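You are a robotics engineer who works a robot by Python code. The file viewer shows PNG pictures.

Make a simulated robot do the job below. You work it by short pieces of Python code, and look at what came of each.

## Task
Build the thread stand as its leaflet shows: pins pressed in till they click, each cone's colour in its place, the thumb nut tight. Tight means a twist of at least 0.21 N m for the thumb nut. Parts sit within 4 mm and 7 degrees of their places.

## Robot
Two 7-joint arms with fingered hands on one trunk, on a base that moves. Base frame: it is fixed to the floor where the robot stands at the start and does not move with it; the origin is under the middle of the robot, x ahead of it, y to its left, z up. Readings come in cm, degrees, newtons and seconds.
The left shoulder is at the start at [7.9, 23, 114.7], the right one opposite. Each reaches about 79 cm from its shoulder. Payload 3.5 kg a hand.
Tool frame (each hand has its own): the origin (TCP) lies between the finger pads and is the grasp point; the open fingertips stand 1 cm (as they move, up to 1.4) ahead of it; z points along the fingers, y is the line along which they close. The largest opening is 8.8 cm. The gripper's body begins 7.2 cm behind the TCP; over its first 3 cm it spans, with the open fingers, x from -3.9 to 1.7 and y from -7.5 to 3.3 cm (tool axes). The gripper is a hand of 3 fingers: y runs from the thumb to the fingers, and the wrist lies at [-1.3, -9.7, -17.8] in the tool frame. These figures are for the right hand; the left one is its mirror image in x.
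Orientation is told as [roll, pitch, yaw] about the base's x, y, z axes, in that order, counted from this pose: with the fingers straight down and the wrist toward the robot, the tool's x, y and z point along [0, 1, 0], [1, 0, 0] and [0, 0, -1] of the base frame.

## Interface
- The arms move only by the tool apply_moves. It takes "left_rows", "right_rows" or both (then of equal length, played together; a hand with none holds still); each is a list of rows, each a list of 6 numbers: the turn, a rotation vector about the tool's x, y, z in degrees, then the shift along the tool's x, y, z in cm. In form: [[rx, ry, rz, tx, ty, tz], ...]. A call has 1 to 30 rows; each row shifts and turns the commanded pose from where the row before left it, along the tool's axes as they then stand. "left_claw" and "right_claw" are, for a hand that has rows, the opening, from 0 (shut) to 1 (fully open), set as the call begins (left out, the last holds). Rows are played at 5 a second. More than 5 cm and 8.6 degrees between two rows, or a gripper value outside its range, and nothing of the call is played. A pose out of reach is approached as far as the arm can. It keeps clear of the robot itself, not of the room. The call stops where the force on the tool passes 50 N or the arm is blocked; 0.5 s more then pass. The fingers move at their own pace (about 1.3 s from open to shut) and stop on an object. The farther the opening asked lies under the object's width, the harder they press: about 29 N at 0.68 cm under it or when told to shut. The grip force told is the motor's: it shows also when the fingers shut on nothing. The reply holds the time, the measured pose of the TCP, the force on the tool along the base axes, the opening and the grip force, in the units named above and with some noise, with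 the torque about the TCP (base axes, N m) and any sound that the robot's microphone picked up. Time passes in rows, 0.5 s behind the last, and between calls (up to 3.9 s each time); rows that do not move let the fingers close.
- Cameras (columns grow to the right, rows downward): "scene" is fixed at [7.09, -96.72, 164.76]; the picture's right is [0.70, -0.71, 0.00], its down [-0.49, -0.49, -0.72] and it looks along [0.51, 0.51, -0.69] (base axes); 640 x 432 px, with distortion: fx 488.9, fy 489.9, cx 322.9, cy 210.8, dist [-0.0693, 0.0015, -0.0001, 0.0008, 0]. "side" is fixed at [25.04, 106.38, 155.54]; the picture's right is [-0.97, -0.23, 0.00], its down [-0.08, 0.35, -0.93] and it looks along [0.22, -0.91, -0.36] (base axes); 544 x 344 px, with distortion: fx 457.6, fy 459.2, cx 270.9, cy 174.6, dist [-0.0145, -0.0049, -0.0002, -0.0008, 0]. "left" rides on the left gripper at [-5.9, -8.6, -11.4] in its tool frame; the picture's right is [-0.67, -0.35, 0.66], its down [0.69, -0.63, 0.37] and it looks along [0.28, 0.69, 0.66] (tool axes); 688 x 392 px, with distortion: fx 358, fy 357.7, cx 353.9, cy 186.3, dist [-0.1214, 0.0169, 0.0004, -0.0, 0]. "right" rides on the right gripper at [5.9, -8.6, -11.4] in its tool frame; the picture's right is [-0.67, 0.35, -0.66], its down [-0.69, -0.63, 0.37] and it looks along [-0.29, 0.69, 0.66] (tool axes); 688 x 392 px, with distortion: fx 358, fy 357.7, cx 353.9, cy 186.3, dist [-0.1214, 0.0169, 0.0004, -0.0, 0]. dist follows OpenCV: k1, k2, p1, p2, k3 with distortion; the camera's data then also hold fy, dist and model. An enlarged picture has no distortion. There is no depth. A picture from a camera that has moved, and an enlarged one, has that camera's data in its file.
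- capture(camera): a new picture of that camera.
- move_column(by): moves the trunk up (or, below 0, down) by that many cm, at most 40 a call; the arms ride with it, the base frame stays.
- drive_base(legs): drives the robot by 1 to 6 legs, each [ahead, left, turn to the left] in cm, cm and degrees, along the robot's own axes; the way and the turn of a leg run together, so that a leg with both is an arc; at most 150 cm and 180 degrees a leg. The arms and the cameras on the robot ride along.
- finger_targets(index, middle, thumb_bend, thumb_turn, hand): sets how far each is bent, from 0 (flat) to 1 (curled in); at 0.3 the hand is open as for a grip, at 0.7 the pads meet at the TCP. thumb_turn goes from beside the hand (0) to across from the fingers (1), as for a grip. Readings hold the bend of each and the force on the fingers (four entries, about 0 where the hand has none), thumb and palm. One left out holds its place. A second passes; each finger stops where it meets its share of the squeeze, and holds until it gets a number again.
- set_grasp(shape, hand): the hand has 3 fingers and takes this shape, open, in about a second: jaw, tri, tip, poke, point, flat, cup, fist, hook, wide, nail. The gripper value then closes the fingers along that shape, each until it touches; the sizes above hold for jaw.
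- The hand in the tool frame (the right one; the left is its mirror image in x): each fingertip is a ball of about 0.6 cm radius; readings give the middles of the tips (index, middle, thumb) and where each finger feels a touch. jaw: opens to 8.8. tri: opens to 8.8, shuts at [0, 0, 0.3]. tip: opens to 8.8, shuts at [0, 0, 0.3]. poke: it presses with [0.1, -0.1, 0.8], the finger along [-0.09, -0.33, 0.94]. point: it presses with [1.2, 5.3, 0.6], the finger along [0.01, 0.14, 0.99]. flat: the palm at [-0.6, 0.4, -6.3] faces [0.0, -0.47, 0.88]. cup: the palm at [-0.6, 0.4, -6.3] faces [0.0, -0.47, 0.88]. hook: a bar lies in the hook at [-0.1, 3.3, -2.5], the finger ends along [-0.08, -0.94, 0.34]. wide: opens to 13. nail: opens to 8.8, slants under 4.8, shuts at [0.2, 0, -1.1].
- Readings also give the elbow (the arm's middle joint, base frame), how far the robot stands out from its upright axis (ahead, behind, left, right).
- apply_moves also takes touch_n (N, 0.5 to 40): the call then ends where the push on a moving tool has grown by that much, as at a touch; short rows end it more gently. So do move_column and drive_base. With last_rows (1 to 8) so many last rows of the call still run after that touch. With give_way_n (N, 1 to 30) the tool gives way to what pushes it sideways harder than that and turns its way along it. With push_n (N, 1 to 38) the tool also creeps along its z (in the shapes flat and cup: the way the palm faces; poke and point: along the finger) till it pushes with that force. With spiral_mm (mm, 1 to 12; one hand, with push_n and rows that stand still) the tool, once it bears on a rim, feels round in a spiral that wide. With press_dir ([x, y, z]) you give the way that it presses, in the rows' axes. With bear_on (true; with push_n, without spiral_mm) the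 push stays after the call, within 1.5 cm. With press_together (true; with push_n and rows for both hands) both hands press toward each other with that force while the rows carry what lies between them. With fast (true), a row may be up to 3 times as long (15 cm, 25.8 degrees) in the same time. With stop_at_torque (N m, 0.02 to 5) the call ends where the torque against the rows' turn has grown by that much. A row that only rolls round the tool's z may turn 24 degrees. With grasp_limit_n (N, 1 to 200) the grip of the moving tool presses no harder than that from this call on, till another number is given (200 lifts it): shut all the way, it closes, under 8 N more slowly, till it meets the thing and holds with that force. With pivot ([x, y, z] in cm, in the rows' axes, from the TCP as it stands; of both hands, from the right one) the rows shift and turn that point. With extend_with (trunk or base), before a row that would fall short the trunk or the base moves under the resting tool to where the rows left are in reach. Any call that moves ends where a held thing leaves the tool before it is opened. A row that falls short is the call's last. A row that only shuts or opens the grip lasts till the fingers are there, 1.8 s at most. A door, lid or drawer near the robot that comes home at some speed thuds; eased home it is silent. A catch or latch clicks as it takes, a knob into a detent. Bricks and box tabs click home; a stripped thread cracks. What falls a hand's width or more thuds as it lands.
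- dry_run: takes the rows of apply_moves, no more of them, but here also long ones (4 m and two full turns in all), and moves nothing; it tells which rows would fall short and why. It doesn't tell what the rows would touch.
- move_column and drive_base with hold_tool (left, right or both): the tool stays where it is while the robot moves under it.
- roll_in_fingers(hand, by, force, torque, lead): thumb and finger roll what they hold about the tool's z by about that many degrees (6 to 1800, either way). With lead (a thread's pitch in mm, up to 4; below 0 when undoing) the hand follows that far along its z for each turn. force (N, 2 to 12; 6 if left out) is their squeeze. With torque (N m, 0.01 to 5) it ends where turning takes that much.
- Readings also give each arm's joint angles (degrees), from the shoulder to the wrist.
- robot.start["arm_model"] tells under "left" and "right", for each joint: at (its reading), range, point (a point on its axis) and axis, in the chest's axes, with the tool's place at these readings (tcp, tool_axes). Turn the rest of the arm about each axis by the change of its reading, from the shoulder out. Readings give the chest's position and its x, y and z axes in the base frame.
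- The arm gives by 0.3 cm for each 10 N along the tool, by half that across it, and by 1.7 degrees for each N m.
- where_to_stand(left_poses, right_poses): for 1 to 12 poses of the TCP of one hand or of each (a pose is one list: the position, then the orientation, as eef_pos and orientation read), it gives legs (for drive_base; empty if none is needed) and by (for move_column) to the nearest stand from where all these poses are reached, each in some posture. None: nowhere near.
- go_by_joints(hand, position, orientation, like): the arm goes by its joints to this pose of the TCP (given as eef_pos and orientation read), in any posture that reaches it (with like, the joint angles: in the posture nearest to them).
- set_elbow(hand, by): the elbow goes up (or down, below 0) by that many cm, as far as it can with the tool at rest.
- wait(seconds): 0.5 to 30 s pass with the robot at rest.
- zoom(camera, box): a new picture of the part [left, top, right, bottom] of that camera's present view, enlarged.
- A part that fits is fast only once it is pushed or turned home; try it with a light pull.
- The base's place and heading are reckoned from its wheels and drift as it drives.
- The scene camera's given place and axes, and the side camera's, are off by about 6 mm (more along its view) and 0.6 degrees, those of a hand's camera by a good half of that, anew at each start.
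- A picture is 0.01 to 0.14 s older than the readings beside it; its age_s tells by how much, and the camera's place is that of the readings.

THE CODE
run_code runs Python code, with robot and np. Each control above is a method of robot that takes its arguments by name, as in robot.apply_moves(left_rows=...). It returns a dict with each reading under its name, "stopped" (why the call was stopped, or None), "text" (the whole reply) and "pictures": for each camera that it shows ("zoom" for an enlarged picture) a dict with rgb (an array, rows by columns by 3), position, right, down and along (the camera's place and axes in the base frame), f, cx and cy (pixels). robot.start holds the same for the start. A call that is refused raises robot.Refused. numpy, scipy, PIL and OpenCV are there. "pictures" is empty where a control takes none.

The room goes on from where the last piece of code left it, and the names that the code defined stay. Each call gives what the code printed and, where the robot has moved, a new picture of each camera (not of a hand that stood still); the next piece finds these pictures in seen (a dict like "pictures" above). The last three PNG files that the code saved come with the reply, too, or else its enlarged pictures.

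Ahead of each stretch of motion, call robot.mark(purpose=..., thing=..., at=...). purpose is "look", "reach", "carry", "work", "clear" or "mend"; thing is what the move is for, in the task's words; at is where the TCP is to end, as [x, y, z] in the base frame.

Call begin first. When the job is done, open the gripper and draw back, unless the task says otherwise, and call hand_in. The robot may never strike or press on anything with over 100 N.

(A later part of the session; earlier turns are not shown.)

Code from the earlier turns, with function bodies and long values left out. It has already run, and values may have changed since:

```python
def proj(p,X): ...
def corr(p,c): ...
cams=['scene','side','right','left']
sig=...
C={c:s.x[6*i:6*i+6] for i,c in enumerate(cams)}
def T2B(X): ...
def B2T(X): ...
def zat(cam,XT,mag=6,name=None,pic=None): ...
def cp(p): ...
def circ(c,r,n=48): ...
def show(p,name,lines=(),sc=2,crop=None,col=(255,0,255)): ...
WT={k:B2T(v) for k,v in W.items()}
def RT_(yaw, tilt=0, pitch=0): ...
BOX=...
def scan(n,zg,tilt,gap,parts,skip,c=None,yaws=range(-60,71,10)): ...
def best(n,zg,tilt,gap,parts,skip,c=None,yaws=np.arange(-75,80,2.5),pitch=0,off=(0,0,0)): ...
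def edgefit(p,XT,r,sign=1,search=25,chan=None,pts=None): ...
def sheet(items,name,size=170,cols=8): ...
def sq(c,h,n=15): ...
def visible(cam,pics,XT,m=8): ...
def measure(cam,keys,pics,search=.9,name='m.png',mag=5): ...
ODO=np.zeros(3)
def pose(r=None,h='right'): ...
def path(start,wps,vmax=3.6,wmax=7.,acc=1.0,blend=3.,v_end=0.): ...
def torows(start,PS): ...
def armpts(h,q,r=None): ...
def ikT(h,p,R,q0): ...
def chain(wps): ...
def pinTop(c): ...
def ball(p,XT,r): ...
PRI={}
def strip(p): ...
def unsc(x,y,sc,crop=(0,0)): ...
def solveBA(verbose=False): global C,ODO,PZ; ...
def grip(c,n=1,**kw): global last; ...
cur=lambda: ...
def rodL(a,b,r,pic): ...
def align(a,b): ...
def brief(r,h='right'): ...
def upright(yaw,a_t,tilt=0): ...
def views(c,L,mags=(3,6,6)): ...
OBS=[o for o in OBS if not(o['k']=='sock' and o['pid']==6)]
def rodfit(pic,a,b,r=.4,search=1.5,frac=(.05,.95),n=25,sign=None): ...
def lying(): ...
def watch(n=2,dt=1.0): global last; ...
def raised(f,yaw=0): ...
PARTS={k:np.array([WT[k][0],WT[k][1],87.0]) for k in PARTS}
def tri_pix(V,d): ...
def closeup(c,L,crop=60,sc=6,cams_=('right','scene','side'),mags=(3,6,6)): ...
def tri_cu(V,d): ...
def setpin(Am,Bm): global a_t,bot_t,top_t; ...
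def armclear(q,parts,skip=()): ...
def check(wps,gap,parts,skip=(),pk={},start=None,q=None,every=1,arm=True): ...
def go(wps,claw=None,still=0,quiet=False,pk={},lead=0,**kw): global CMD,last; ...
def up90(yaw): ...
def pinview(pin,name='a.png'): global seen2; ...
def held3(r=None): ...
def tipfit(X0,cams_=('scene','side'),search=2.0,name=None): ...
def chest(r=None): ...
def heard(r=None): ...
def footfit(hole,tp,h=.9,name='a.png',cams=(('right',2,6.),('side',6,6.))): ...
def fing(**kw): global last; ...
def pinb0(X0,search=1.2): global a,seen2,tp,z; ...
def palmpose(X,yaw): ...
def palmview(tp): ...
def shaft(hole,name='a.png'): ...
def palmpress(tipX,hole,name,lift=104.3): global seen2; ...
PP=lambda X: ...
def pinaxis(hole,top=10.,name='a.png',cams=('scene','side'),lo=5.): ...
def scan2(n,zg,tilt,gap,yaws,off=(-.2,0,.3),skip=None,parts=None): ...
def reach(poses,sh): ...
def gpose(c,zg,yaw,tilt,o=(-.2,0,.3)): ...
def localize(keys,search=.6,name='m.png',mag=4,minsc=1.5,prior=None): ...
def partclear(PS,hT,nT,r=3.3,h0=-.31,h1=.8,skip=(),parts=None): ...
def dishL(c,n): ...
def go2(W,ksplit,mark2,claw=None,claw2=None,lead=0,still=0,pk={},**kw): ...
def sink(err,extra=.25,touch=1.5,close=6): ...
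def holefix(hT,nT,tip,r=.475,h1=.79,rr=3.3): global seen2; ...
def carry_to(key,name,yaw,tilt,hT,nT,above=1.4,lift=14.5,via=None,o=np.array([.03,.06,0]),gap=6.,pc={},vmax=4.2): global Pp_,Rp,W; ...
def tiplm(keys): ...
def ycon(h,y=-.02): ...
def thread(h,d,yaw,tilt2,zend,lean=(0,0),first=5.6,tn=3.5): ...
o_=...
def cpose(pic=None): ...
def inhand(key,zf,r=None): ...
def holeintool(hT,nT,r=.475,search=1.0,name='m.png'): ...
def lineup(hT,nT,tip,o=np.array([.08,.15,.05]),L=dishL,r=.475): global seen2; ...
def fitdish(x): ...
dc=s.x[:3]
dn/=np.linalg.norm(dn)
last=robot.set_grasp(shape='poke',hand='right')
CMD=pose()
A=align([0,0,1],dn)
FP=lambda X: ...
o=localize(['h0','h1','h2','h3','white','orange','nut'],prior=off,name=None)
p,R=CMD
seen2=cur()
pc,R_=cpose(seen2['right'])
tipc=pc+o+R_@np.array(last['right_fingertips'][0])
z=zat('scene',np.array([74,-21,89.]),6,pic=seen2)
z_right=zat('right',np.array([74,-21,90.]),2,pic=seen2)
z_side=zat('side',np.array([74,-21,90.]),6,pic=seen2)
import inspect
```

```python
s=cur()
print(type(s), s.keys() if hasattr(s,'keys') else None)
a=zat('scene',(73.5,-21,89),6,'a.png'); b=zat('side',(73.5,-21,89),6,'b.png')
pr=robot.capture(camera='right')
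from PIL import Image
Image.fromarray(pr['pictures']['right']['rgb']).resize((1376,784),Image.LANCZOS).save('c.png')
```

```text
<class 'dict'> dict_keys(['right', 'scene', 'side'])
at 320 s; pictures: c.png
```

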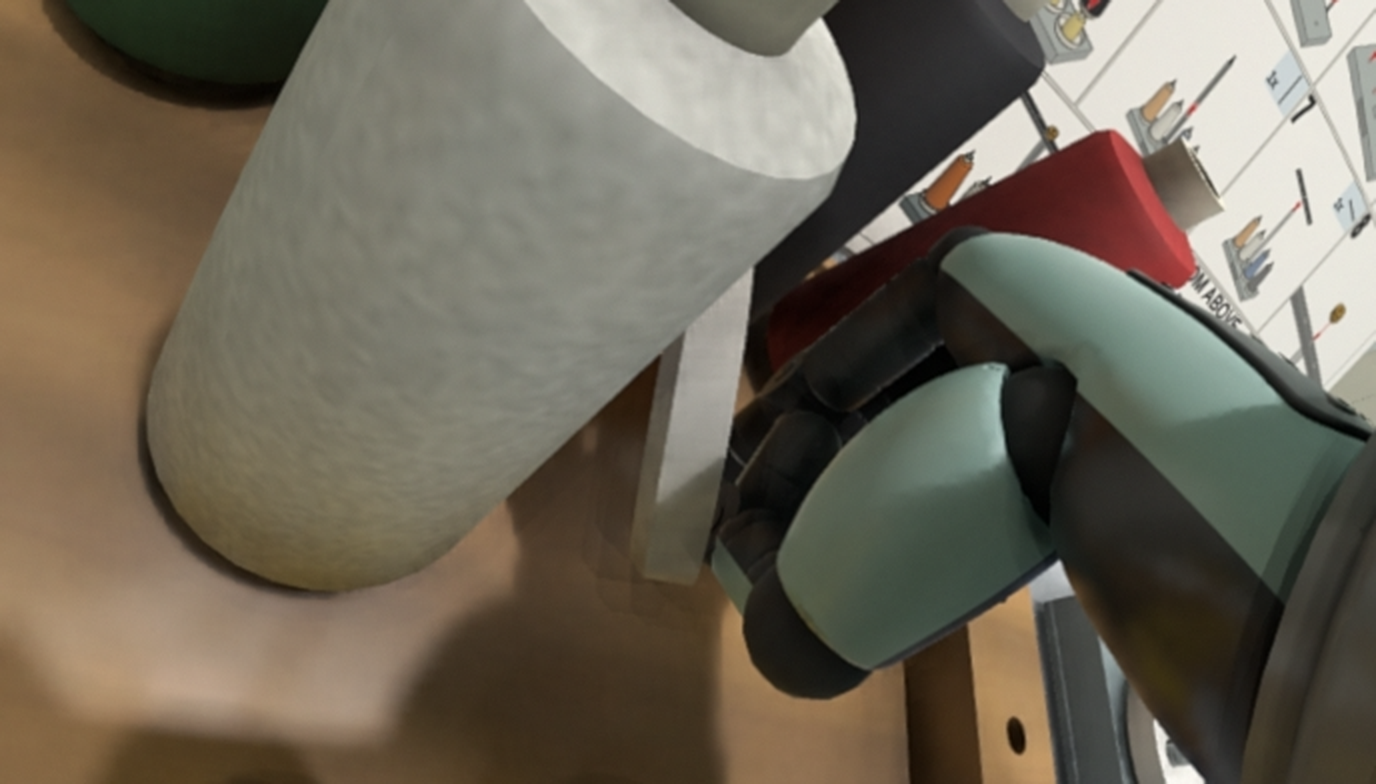

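View a.png

```text
The path a.png is not an absolute path, it should start with `/`. Maybe you meant /a.png?
```

```python
import os
print(os.getcwd(), type(a), a.keys() if hasattr(a,'keys') else '')
Image.fromarray(a['rgb']).save('a.png'); Image.fromarray(b['rgb']).save('b.png')
print(a['rgb'].shape,b['rgb'].shape)
```

```text
/workdir/runs/start0 <class 'dict'> dict_keys(['position', 'right', 'down', 'along', 'f', 'cx', 'cy', 'age_s', 'rgb', 'cam'])
(435, 640, 3) (346, 544, 3)
at 320 s; pictures: a.png, b.png
```

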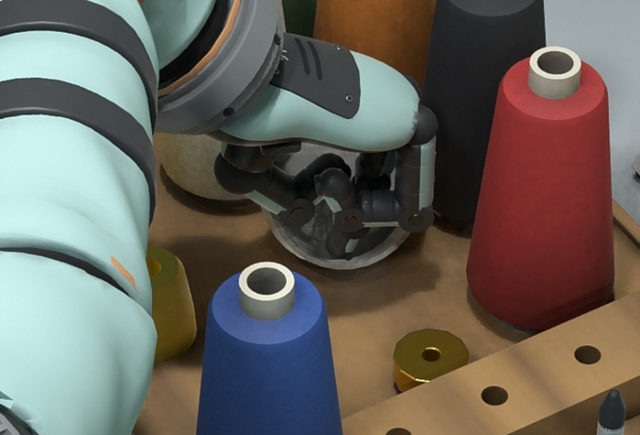

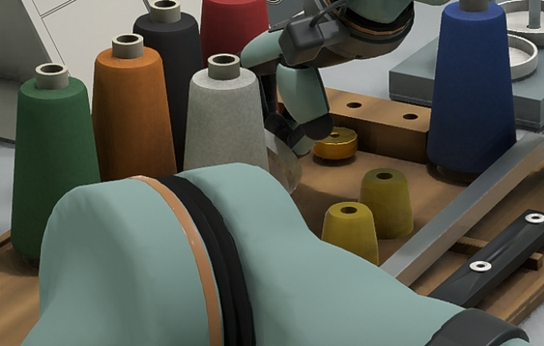

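```python
p0,R0=CMD
ofs=np.array([-0.45,-0.15,0.39])
w1=np.array([73.35,-23.7,88.02])+ofs; w2=np.array([70.9,-25.3,88.02])+ofs
robot.mark(purpose='mend',thing='fourth dish',at=list(T2B(w2)))
r=go([(w1,R0,0.7),(w2,R0,0.8)],touch_n=4)
print(last['stopped']); print(pose()); print(last['right_finger forces'])
a=zat('scene',(72.5,-23,89),6); b=zat('side',(72.5,-23,89),6)
Image.fromarray(a['rgb']).save('a.png'); Image.fromarray(b['rgb']).save('b.png')
```

```text
rows 7 miss [-0.01 -0.31 -0.04] [  2.9  -0.8 -22. ]
t 322.6 stop None | T [ 70.44 -25.76  88.37] ori [  3.   -0.2 -22.1] F [0.7 0.4 0.1] M [0.01 0.01 0.03] gap 0.0 grip 0.0 
   tips [[0.17, 0.1, 0.31], [-0.74, -0.36, -3.93], [0.47, -0.17, -3.38]] ff [0.1, 0.1, 0.1, 0.0, 0.1, 0.0] 
   q [47.0, 57.3, -55.4, 113.1, 58.7, -97.5, 117.6] elbow [ 44. -48. 109.] chest z 119.85
   touch None meanF None
None
(array([ 70.44, -25.76,  88.37]), array([[ 0.69,  0.72,  0.06],
       [ 0.71, -0.7 ,  0.08],
       [ 0.1 , -0.01, -0.99]]))
[0.1, 0.1, 0.1, 0.0, 0.1, 0.0]
at 323 s; pictures: scene, right, side, a.png, b.png
```

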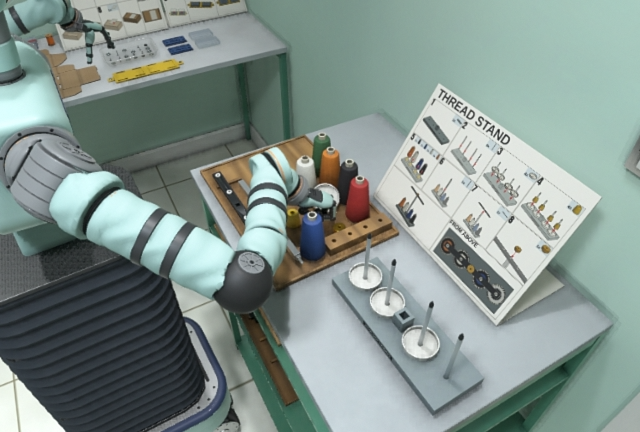

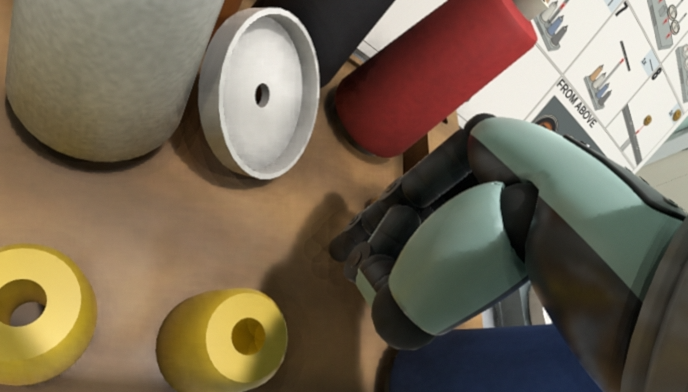

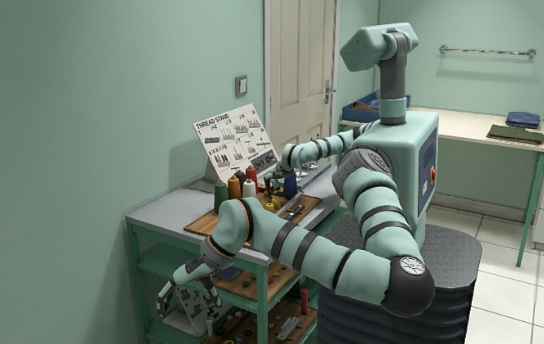

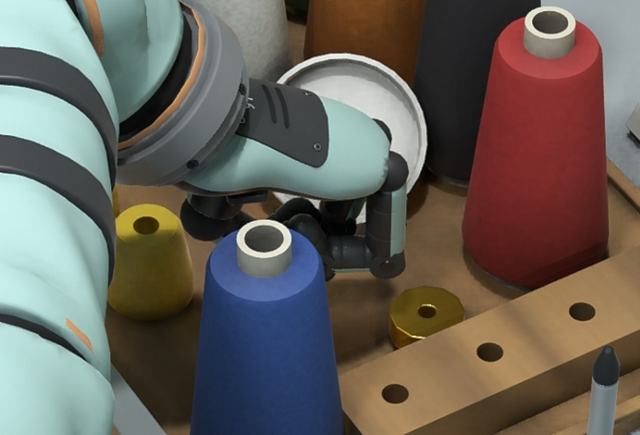

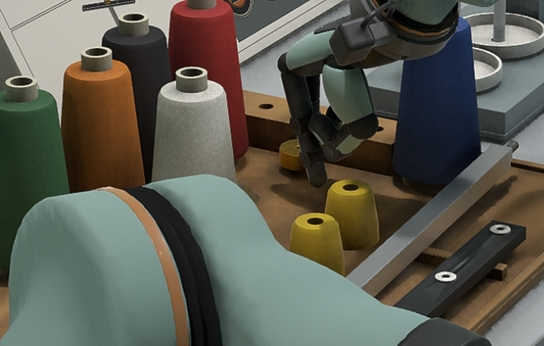

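```python
R0=np.array([[0,1,0],[1,0,0],[0,0,-1.]])
print(pose()); print(CMD); print(RT_(-22,3,0))
print(last['right_orientation'])
import dis
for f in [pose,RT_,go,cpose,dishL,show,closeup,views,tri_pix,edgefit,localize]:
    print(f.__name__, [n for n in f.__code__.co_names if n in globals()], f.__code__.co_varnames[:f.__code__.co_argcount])
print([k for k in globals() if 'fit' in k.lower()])
```

```text
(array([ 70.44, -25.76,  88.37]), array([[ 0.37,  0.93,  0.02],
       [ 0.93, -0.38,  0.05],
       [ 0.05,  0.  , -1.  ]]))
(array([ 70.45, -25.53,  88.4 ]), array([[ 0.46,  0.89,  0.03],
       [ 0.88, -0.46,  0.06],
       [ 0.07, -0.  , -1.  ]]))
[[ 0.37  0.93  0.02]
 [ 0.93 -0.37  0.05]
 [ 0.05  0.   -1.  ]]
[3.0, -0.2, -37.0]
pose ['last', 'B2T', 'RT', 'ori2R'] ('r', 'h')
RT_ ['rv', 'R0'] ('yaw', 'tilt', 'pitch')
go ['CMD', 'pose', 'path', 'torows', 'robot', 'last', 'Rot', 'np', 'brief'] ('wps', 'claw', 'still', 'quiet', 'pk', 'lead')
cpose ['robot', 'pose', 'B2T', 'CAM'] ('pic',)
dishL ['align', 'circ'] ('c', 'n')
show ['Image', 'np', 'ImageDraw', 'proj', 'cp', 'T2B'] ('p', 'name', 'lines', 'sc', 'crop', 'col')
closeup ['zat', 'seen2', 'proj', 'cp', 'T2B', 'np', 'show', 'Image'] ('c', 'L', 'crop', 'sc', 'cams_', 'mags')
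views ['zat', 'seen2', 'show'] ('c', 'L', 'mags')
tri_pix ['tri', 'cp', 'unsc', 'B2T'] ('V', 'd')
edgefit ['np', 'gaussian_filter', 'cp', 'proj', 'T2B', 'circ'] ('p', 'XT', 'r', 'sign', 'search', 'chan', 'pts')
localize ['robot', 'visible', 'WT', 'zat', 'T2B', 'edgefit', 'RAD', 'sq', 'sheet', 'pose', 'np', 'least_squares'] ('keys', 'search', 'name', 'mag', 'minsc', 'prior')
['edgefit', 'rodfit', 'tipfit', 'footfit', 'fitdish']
at 323 s; pictures: none, as the robot has not moved
```

```python
CMD=(np.array([70.44,-25.7,88.38]),RT_(-22,3,0))
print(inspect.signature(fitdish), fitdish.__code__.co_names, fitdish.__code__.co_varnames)
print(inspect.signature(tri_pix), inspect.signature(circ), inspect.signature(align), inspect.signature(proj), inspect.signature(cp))
s=cur()
pa=zat('right',(75.0,-19.2,89.6),3); pb=zat('scene',(75.0,-19.2,89.6),6)
Image.fromarray(pa['rgb']).resize((pa['rgb'].shape[1]*2,pa['rgb'].shape[0]*2),Image.LANCZOS).save('a.png')
Image.fromarray(pb['rgb']).resize((pb['rgb'].shape[1]*2,pb['rgb'].shape[0]*2),Image.LANCZOS).save('b.png')
```

```text
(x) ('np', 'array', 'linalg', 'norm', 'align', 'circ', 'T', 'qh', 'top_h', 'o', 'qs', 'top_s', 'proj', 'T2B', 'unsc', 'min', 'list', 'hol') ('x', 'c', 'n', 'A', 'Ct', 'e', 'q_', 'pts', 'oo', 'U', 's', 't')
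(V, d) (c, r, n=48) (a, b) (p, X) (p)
at 323 s; pictures: a.png, b.png
```

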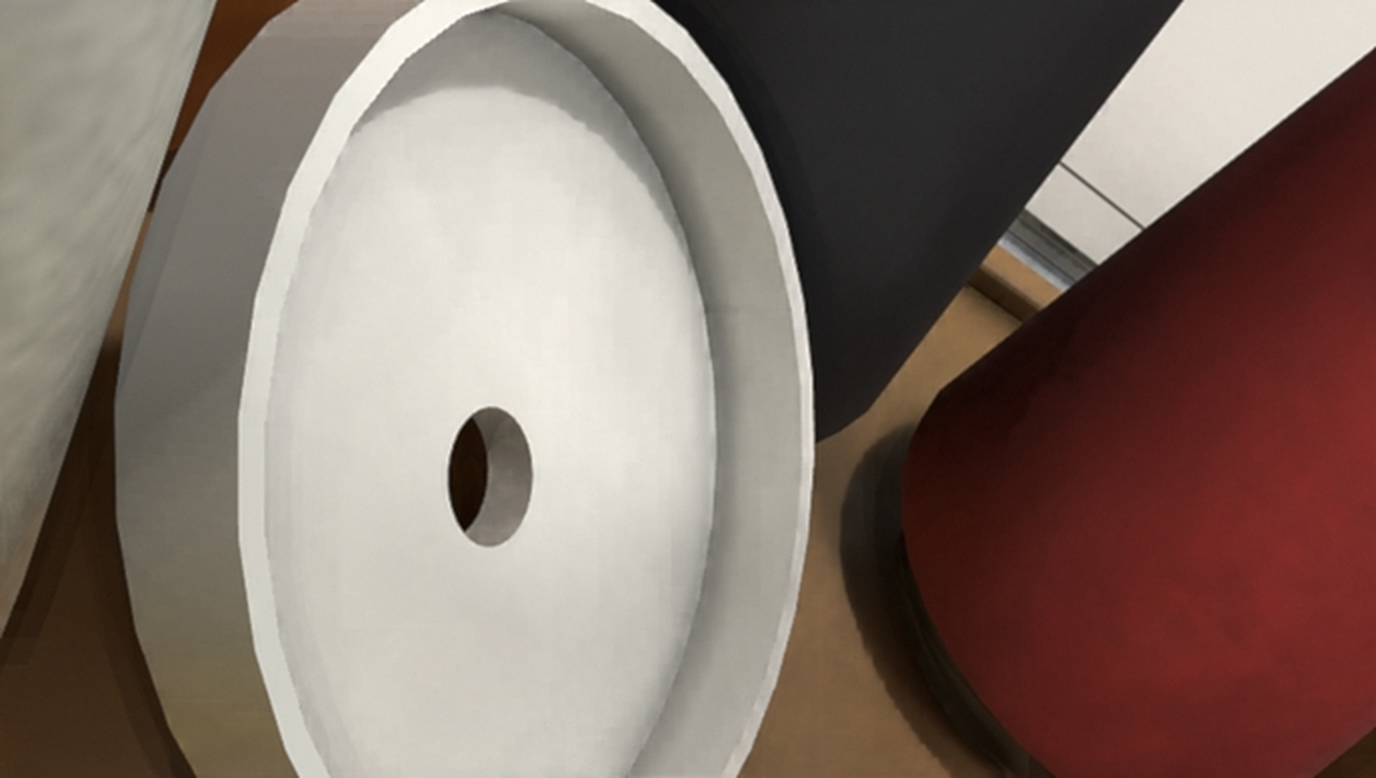

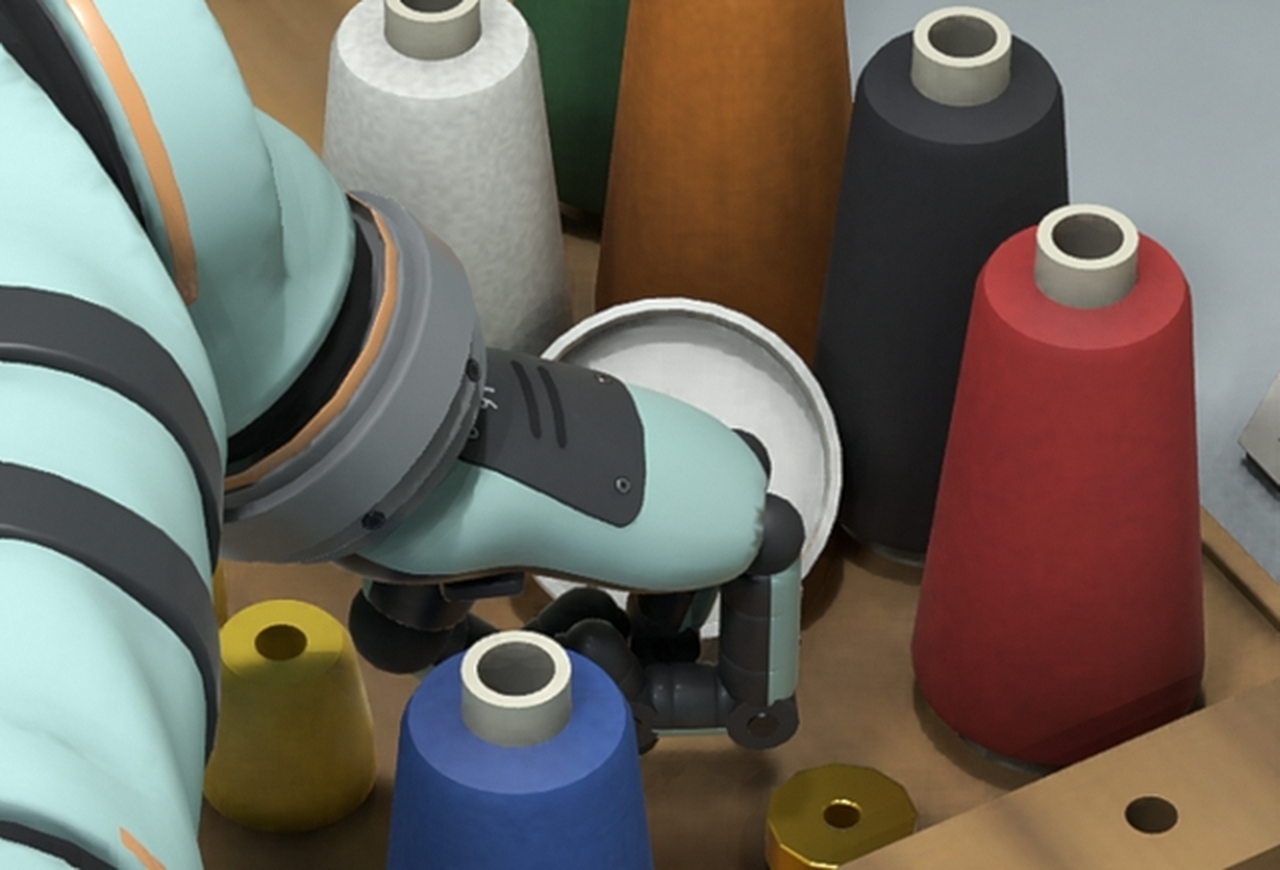

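```python
from scipy.optimize import least_squares
def fitrim(obs,x0,hole=None):
    def f(x):
        c=x[:3]; n=np.array([x[3],x[4],1.]); n/=np.linalg.norm(n)
        A=align(np.array([0,0,1.]),n)
        C=circ(np.zeros(3),3.3,720)@A.T+c+n*0.79
        e=[]
        for p,pts,o in obs:
            U=proj(cp(p),T2B(C+o))
            U=np.array(U)[:,:2]
            for t in pts:
                t=(np.array(t)+0.5)/2-0.5
                e.append(np.min(np.linalg.norm(U-t,axis=1)))
        if hole is not None:
            p,t,o=hole
            U=np.array(proj(cp(p),T2B((c+o)[None])))[0,:2]
            e+=list(2*(U-((np.array(t)+0.5)/2-0.5)))
        return np.array(e)
    s=least_squares(f,x0,diff_step=1e-4)
    n=np.array([s.x[3],s.x[4],1.]); n/=np.linalg.norm(n)
    return s.x[:3],n,np.sqrt(np.mean(s.fun**2))
ph=[(238,470),(241,400),(255,290),(287,190),(335,95),(385,30),(255,660),(285,750),(813,440),(808,350),(785,230),(752,130),(700,45),(800,600),(775,700),(745,765)]
ps=[(540,356),(580,320),(630,301),(680,298),(730,309),(780,338),(815,378),(838,430),(841,490),(826,545),(535,578),(560,600),(712,636)]
dc,dn,e=fitrim([(pa,ph,np.array([-0.08,-0.15,-0.05])),(pb,ps,np.zeros(3))],[75.5,-19,89.5,-0.7,-0.9],(pa,(490,476),np.array([-0.08,-0.15,-0.05])))
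print(dc,dn,e,np.degrees(np.arccos(dn[2])),np.degrees(np.arctan2(dn[1],dn[0])))
A=align(np.array([0,0,1.]),dn)
C=circ(np.zeros(3),3.3,360)@A.T+dc-dn*0.11
print('low',C[np.argmin(C[:,2])],'top',C[np.argmax(C[:,2])])
for k in ['white','orange','black','red']:
    print(k,PARTS.get(k))
print(PARTS.keys())
```

```text
Traceback (most recent call last):
  File "code186", line 25, in <module>
    dc,dn,e=fitrim([(pa,ph,np.array([-0.08,-0.15,-0.05])),(pb,ps,np.zeros(3))],[75.5,-19,89.5,-0.7,-0.9],(pa,(490,476),np.array([-0.08,-0.15,-0.05])))
            ~~~~~~^^^^^^^^^^^^^^^^^^^^^^^^^^^^^^^^^^^^^^^^^^^^^^^^^^^^^^^^^^^^^^^^^^^^^^^^^^^^^^^^^^^^^^^^^^^^^^^^^^^^^^^^^^^^^^^^^^^^^^^^^^^^^^^^^^^^
  File "code186", line 20, in fitrim
    s=least_squares(f,x0,diff_step=1e-4)
  File "code186", line 17, in f
    U=np.array(proj(cp(p),T2B((c+o)[None])))[0,:2]
      ~~~~~~~~~~~~~~~~~~~~~~~~~~~~~~~~~~~~~~^^^^^^
IndexError: too many indices for array: array is 1-dimensional, but 2 were indexed
at 323 s; pictures: none, as the robot has not moved
```

```python
def fitrim(obs,x0,hole=None,sc=2):
    def f(x):
        c=x[:3]; n=np.array([x[3],x[4],1.]); n/=np.linalg.norm(n)
        A=align(np.array([0,0,1.]),n)
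        C=circ(np.zeros(3),3.3,720)@A.T+c+n*0.79
        e=[]
        for p,pts,o in obs:
            U=np.array(proj(cp(p),T2B(C+o)))
            for t in pts:
                t=(np.array(t)+0.5)/sc-0.5
                d=np.linalg.norm(U-t,axis=1); i=np.argmin(d); tg=U[(i+1)%len(U)]-U[i-1]; tg/=np.linalg.norm(tg)
                e.append(tg[0]*(t-U[i])[1]-tg[1]*(t-U[i])[0])
        if hole is not None:
            p,t,o=hole
            U=np.array(proj(cp(p),T2B(c+o))).ravel()
            e+=list(2*(U-((np.array(t)+0.5)/sc-0.5)))
        return np.array(e)
    s=least_squares(f,x0,diff_step=1e-4)
    n=np.array([s.x[3],s.x[4],1.]); n/=np.linalg.norm(n)
    return s.x[:3],n,np.sqrt(np.mean(s.fun**2))
dc,dn,e=fitrim([(pa,ph,np.array([-0.08,-0.15,-0.05])),(pb,ps,np.zeros(3))],[75.5,-19,89.5,-0.7,-0.9],(pa,(490,476),np.array([-0.08,-0.15,-0.05])))
print(dc,dn,e,np.degrees(np.arccos(dn[2])),np.degrees(np.arctan2(dn[1],dn[0])))
A=align(np.array([0,0,1.]),dn)
C=circ(np.zeros(3),3.3,360)@A.T+dc-dn*0.11
print('low',C[np.argmin(C[:,2])],'top',C[np.argmax(C[:,2])])
for k in PARTS: print(k,PARTS[k])
print(BOX)
```

```text
[ 75.15 -19.98  89.42] [-0.3  -0.61  0.73] 1.8748708785349955 42.849578314451904 -116.27794021997661
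low [ 74.13 -22.09  87.1 ] top [ 76.24 -17.73  91.59]
blue [ 65.37 -31.36  87.  ]
red [ 79.59 -26.96  87.  ]
white [ 73.  -14.9  87. ]
orange [ 79.58 -15.06  87.  ]
black [ 80.79 -21.01  87.  ]
green [80.77 -9.12 87.  ]
nut [ 73.64 -28.77  87.  ]
h0 [ 66.05 -21.18  87.  ]
h1 [ 65.59 -16.02  87.  ]
h2 [65.58 -9.82 87.  ]
h3 [72.6   0.71 87.  ]
pinB2 [ 70.28 -60.8   86.95]
pinB3 [ 70.26 -68.1   86.95]
pinB1 [ 70.12 -50.53  86.95]
pinB0 [ 70.11 -43.64  86.95]
dish0 [ 70.23 -43.64  88.4 ]
dish1 [ 70.23 -50.82  88.4 ]
dish2 [ 70.26 -60.82  88.4 ]
{'block': ([67.9, -34, 87], [84, -30.8, 89.2]), 'plate': ([64.7, -72, 86], [75.6, -40, 88.4]), 'socket': ([68.95, -57.1, 88.4], [71.5, -54.55, 91.4]), 'mast': ([60.85, -34, 88.1], [62.05, -2.2, 89.3]), 'bar': ([56.3, -24.5, 87.9], [58.3, 2.6, 88.75]), 'rimL': ([54, 6.3, 87], [84.8, 6.9, 87.62]), 'rimF': ([84.2, -36.5, 87], [84.8, 6.9, 87.62]), 'rimN': ([54, -36.5, 87], [55, 7.2, 87.8]), 'table': ([50, -76, 80], [108, 10, 86.05])}
at 323 s; pictures: none, as the robot has not moved
```

```python
pp,RR=cpose()
print(pp,pose()[0])
ft=pp+RR@np.array([0.17,0.1,0.31]); print(ft)
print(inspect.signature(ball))
def ballL(c,r,pic):
    d=c-B2T(np.array(cp(pic)['position'])); d/=np.linalg.norm(d)
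    return circ(np.zeros(3),r,40)@align(np.array([0,0,1.]),d).T+c
pa2=zat('right',ft,6); show(pa2,'a.png',[ballL(ft,0.5,pa2)],sc=2)
o_=np.array([0.08,0.15,0.05])
pb2=zat('side',ft,6); show(pb2,'b.png',[ballL(ft+o_,0.5,pb2)],sc=2)
try:
    print(localize(['h0','h1','nut']))
except Exception as ex: print(ex)
```

```text
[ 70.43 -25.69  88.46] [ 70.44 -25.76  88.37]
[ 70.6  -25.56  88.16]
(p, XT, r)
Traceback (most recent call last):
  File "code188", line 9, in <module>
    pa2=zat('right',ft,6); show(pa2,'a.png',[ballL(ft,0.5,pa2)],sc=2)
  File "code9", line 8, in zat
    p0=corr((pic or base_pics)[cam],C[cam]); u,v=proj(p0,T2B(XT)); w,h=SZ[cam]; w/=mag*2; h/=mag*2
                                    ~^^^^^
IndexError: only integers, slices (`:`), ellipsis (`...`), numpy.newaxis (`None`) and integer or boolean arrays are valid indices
at 323 s; pictures: none, as the robot has not moved
```

```python
import linecache,re
_keys=sorted([k for k in linecache.cache if str(k).startswith('code')],key=lambda k:int(k[4:]))
print(len(_keys),_keys[:3],_keys[-3:])
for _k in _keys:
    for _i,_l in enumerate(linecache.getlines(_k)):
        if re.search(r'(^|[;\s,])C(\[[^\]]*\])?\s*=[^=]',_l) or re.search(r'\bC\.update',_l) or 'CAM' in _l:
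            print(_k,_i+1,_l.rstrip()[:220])
```

```text
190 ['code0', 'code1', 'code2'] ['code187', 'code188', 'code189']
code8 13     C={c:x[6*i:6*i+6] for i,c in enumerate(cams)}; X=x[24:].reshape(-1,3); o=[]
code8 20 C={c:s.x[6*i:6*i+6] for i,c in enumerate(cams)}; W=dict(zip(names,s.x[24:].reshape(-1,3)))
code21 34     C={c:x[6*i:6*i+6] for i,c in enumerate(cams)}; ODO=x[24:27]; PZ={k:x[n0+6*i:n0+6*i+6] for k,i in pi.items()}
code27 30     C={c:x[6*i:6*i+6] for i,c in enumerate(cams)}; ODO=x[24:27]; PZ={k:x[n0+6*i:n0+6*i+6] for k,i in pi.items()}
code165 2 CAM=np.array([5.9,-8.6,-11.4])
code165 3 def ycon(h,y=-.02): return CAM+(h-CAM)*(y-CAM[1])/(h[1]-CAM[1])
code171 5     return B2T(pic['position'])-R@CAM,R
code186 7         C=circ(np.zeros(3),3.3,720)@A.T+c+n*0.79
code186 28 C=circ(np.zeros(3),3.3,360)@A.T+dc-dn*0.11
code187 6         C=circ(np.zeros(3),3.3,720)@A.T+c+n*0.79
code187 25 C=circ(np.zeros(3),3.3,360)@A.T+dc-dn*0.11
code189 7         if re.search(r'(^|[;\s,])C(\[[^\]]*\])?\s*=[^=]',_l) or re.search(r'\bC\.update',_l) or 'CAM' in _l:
at 323 s; pictures: none, as the robot has not moved
```

```python
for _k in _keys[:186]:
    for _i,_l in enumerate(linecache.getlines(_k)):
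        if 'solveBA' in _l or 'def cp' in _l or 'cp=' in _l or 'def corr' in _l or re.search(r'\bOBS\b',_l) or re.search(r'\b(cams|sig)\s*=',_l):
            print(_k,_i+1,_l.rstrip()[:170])
print(len(OBS),cams,sig,ODO)
def srcf(f):
    co=f.__code__; L=linecache.getlines(co.co_filename); i=co.co_firstlineno-1; out=[L[i]]
    for l in L[i+1:]:
        if l.startswith((' ','\t')): out.append(l)
        else: break
    print(''.join(out))
for f in [cp,corr,zat,cpose,go,localize,show,closeup]: srcf(f)
```

```text
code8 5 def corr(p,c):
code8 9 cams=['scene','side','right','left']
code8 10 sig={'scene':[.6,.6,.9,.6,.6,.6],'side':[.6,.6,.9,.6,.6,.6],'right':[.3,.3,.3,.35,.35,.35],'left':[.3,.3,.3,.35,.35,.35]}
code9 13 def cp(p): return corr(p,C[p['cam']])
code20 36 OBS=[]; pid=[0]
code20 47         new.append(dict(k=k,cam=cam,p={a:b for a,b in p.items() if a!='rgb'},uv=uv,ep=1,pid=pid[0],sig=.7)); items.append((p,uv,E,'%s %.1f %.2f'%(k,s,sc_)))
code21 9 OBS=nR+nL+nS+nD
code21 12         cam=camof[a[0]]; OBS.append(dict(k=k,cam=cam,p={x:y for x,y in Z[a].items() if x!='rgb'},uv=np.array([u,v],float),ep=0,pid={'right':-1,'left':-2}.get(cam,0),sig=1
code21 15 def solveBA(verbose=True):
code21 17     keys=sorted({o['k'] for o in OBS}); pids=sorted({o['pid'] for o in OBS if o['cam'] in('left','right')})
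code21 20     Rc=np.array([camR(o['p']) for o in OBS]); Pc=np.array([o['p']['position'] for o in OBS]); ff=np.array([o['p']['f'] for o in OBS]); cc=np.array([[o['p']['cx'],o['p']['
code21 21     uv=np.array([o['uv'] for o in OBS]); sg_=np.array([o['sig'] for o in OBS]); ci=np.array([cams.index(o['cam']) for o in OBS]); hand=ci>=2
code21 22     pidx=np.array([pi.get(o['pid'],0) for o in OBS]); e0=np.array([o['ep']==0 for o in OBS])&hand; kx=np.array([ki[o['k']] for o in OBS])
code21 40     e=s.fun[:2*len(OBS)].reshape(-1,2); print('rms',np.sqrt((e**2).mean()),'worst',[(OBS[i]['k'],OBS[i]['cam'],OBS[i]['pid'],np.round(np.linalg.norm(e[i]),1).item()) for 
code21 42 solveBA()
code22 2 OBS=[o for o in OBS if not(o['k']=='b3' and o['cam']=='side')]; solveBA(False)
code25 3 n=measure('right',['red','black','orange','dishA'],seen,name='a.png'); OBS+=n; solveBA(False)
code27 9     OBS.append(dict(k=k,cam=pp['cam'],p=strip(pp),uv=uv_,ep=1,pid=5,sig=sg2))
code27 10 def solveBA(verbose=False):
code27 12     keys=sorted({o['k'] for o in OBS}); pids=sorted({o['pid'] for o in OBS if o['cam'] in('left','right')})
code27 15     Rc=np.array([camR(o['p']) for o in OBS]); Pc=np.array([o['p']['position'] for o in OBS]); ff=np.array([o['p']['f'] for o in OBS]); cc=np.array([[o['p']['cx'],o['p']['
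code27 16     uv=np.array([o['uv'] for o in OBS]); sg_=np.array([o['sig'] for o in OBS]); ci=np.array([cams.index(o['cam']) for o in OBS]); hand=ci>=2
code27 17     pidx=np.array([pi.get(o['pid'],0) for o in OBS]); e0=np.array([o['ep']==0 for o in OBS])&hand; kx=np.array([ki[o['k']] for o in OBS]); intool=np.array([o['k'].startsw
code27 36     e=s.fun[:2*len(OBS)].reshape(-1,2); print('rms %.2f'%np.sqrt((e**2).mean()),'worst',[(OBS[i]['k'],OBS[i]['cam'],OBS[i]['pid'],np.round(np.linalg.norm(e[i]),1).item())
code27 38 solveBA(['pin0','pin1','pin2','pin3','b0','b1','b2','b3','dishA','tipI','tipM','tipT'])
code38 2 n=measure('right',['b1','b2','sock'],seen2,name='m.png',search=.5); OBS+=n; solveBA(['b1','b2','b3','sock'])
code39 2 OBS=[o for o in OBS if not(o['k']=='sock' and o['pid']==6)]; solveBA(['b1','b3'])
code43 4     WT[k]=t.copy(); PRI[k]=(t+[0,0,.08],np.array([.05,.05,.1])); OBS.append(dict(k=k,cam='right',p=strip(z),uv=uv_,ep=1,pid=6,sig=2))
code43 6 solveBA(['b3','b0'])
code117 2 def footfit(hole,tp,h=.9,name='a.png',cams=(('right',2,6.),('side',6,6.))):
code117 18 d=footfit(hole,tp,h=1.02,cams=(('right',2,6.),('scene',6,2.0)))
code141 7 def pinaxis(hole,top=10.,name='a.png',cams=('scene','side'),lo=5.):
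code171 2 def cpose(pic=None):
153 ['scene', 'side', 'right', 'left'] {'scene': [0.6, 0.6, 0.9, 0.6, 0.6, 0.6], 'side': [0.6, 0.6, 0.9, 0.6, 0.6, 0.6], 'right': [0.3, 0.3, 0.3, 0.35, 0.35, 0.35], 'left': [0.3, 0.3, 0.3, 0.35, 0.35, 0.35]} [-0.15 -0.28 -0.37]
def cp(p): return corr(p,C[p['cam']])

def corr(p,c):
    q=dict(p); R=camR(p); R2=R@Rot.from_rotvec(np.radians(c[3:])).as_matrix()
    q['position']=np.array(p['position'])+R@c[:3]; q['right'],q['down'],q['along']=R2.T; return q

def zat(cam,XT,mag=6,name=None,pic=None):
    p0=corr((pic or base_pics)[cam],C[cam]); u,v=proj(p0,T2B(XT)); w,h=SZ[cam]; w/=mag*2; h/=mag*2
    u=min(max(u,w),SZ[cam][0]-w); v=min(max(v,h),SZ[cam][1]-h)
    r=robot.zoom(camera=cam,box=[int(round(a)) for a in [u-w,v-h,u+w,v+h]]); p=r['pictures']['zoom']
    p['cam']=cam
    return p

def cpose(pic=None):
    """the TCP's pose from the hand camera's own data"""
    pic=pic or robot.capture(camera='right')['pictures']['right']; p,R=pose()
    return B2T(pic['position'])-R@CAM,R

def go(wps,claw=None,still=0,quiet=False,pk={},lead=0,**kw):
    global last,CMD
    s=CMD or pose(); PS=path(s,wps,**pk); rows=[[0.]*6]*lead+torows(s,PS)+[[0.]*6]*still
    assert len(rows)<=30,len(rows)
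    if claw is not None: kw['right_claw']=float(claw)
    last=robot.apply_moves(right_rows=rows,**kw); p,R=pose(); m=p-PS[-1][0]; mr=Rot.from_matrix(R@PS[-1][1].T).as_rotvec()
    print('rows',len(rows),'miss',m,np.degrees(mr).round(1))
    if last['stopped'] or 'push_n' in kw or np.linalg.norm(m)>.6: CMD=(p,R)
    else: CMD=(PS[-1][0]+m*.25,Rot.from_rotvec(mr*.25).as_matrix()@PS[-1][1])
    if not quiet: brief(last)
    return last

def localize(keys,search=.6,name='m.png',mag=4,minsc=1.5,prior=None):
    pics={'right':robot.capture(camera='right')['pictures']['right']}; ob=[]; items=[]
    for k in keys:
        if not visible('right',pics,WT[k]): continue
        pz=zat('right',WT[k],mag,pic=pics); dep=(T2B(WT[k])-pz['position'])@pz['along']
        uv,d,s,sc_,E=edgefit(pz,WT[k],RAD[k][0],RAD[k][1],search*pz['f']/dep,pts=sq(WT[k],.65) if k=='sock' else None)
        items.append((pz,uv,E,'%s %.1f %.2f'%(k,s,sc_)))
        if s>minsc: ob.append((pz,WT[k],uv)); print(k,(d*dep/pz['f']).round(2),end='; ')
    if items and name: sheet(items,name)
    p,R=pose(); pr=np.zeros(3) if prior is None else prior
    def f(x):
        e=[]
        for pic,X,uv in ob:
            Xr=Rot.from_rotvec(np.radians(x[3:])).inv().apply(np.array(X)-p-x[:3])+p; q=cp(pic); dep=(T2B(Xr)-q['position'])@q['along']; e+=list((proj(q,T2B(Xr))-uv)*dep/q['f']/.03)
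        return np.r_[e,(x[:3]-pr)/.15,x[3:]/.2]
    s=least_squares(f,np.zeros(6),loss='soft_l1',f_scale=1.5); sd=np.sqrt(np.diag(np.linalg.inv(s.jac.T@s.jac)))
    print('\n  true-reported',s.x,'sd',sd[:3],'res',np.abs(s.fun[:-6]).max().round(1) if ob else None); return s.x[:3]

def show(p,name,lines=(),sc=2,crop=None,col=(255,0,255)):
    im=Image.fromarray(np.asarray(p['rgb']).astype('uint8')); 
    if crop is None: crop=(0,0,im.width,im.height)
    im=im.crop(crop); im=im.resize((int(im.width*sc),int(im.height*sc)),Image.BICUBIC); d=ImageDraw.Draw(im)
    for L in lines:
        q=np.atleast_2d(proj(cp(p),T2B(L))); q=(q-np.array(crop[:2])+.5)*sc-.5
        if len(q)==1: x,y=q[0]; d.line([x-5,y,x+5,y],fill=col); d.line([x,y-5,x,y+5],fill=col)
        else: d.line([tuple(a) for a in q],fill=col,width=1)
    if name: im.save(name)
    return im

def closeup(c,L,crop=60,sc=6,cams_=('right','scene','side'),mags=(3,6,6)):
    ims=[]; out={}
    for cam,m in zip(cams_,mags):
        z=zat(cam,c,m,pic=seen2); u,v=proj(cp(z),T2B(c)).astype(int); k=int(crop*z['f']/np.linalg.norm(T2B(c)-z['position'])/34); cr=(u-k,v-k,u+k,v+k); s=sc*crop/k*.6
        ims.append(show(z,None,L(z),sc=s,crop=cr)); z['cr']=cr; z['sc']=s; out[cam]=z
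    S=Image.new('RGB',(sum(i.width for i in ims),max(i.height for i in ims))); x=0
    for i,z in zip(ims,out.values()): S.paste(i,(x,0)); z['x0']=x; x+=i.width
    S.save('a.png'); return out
at 323 s; pictures: none, as the robot has not moved
```

```python
import copy
_WT=copy.deepcopy(WT)
print([k for k in {o['k'] for o in OBS} if k not in WT], PRI.keys())
C={c:np.zeros(6) for c in cams}
solveBA(True)
_WTba=copy.deepcopy(WT)
WT.clear(); WT.update(_WT)
C_SAVE=copy.deepcopy(C)
for c_ in C: print(c_,C[c_])
```

```text
[] dict_keys(['tipI', 'tipM', 'tipT', 'tipI2', 'tipM2'])
b0 [ 70.23 -43.64  88.41] moved [-0. -0.  0.] sd [0.06 0.06 0.09]
b1 [ 70.23 -50.82  88.41] moved [-0. -0.  0.] sd [0.06 0.06 0.09]
b2 [ 70.26 -60.82  88.41] moved [-0. -0.  0.] sd [0.07 0.07 0.09]
b3 [ 70.27 -67.99  88.4 ] moved [-0. -0.  0.] sd [0.08 0.09 0.09]
black [ 80.79 -21.01  98.37] moved [-0.  0.  0.] sd [0.05 0.05 0.07]
blue [ 65.37 -31.36  98.38] moved [-0. -0.  0.] sd [0.05 0.05 0.07]
dishA [ 72.38 -22.5   87.31] moved [-0. -0.  0.] sd [0.05 0.06 0.08]
dishB [72.19 -6.61 87.31] moved [-0.  0.  0.] sd [0.07 0.07 0.09]
dishC [65.82  2.67 87.32] moved [-0.  0.  0.] sd [0.08 0.1  0.09]
dishD [80.6   0.61 87.31] moved [-0.  0.  0.] sd [0.08 0.09 0.09]
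eye0 [ 57.2  -23.12  88.66] moved [-0. -0.  0.] sd [0.06 0.06 0.09]
eye1 [ 57.2  -15.91  88.65] moved [-0. -0.  0.] sd [0.07 0.08 0.09]
eye2 [57.2  -5.89 88.66] moved [-0. -0.  0.] sd [0.08 0.1  0.1 ]
eye3 [57.2   1.28 88.65] moved [-0. -0.  0.] sd [0.09 0.12 0.1 ]
green [80.77 -9.12 98.38] moved [-0.  0.  0.] sd [0.06 0.07 0.07]
h0 [ 66.05 -21.18  90.21] moved [-0. -0.  0.] sd [0.06 0.06 0.08]
h1 [ 65.59 -16.02  90.21] moved [-0. -0.  0.] sd [0.06 0.06 0.08]
h2 [65.58 -9.82 90.21] moved [-0. -0.  0.] sd [0.07 0.07 0.09]
h3 [72.6   0.71 90.21] moved [-0.  0.  0.] sd [0.08 0.09 0.09]
nut [ 73.64 -28.77  88.41] moved [-0. -0.  0.] sd [0.06 0.06 0.1 ]
orange [ 79.58 -15.06  98.38] moved [-0.  0.  0.] sd [0.06 0.06 0.07]
pin0 [ 70.09 -32.3  101.95] moved [-0. -0.  0.] sd [0.07 0.06 0.08]
pin1 [ 74.05 -32.34 101.96] moved [-0. -0.  0.] sd [0.07 0.06 0.08]
pin2 [ 78.09 -32.19 101.9 ] moved [-0. -0.  0.] sd [0.05 0.05 0.08]
pin3 [ 82.02 -32.18 101.91] moved [-0. -0.  0.] sd [0.06 0.05 0.08]
red [ 79.59 -26.96  98.37] moved [-0. -0.  0.] sd [0.05 0.05 0.07]
sock [ 70.24 -55.83  91.32] moved [-0. -0.  0.] sd [0.07 0.06 0.08]
stud [ 61.45 -33.95  88.8 ] moved [-0. -0.  0.] sd [0.11 0.1  0.17]
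tipI [ 83.21 -30.84 105.57] moved [ 0. -0.  0.] sd [0.04 0.04 0.06]
tipI2 [ 86.51 -66.52  89.54] moved [ 0. -0.  0.] sd [0.05 0.04 0.07]
tipM [ 83.79 -32.13 105.55] moved [ 0. -0.  0.] sd [0.05 0.04 0.06]
tipM2 [ 86.74 -67.93  89.61] moved [ 0. -0.  0.] sd [0.05 0.04 0.08]
tipT [ 80.32 -32.72 105.54] moved [-0. -0.  0.] sd [0.05 0.06 0.07]
white [ 73.   -14.9   98.37] moved [-0. -0.  0.] sd [0.06 0.06 0.07]
rms 0.44 worst [('white', 'scene', 0, 2.4), ('h2', 'left', -2, 2.0), ('pin3', 'side', 0, 1.8), ('pin2', 'right', -1, 1.7)]
right cam [-0.28  0.05  0.13 -0.15 -0.06 -0.46] sd [0.05 0.05 0.08 0.13 0.11 0.1 ] last pose [ 0.01  0.    0.03 -0.01  0.05  0.01]
scene [ 0.19 -0.44  0.06  0.04  0.26  0.17]
side [-0.08  0.01  0.01  0.14 -0.22  0.07]
right [-0.28  0.05  0.13 -0.15 -0.06 -0.46]
left [ 0.22 -0.22 -0.36  0.03  0.29  0.01]
at 323 s; pictures: none, as the robot has not moved
```

```python
import types,dis
def _globs(co):
    out={i.argval for i in dis.get_instructions(co) if i.opname=='LOAD_GLOBAL'}
    for c in co.co_consts:
        if isinstance(c,types.CodeType): out|=_globs(c)
    return out
_use={}
for _n,_f in list(globals().items()):
    if isinstance(_f,types.FunctionType) and _f.__code__.co_filename.startswith('code'):
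        for _g in _globs(_f.__code__):
            if _g in globals() and not callable(globals()[_g]) and not isinstance(globals()[_g],types.ModuleType): _use.setdefault(_g,[]).append(_n)
for _g in sorted(_use): print(_g,_use[_g][:6])
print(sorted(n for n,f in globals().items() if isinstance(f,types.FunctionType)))
cur()
_pa2=zat('right',ft,6,pic=seen2); show(_pa2,'a.png',[ballL(ft,0.5,_pa2)],sc=2)
_o=np.array([0.08,0.15,0.05])
_pb2=zat('side',ft,6); show(_pb2,'b.png',[ballL(ft+_o,0.5,_pb2)],sc=2)
print(localize(['h0','h1','nut']))
```

```text
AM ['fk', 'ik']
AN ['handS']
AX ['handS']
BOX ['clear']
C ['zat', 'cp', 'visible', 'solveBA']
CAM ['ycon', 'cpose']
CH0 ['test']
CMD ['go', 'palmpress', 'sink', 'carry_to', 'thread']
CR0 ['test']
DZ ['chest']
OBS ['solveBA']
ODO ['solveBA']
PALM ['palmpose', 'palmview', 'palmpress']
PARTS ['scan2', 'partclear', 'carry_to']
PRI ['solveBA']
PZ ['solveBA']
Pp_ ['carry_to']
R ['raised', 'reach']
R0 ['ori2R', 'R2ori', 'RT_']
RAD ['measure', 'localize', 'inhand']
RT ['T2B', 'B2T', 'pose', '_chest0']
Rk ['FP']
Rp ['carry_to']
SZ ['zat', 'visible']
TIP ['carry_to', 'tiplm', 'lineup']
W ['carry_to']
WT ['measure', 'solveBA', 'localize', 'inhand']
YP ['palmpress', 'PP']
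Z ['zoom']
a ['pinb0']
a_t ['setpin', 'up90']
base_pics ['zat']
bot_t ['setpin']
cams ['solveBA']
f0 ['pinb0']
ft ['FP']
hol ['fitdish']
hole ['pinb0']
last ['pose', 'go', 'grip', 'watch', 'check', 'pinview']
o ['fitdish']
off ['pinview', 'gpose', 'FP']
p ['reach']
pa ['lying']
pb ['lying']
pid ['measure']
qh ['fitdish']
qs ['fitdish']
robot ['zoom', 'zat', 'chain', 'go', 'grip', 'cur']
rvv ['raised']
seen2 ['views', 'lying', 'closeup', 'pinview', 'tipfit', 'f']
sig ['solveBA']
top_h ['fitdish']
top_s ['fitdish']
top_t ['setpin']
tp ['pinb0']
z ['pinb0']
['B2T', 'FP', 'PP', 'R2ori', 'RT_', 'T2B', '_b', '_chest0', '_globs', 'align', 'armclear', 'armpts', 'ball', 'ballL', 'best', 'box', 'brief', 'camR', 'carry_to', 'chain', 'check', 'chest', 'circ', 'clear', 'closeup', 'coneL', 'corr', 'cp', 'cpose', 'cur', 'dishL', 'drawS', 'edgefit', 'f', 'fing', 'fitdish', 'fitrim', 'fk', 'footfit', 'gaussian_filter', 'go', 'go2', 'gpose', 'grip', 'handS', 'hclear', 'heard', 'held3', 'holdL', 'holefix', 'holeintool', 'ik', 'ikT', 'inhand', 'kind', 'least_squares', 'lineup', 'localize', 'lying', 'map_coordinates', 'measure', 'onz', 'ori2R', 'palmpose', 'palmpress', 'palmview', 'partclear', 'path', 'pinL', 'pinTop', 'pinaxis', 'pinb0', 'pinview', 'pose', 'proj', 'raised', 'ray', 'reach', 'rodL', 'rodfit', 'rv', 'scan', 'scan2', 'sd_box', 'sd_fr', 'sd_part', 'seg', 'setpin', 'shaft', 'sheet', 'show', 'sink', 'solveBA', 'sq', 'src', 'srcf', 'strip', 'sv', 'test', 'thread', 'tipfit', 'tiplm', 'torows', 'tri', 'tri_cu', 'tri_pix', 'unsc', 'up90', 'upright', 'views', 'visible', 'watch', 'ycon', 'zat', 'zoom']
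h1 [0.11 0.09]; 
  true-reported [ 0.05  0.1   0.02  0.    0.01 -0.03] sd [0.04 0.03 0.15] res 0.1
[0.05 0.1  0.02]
at 323 s; pictures: a.png, b.png, m.png
```

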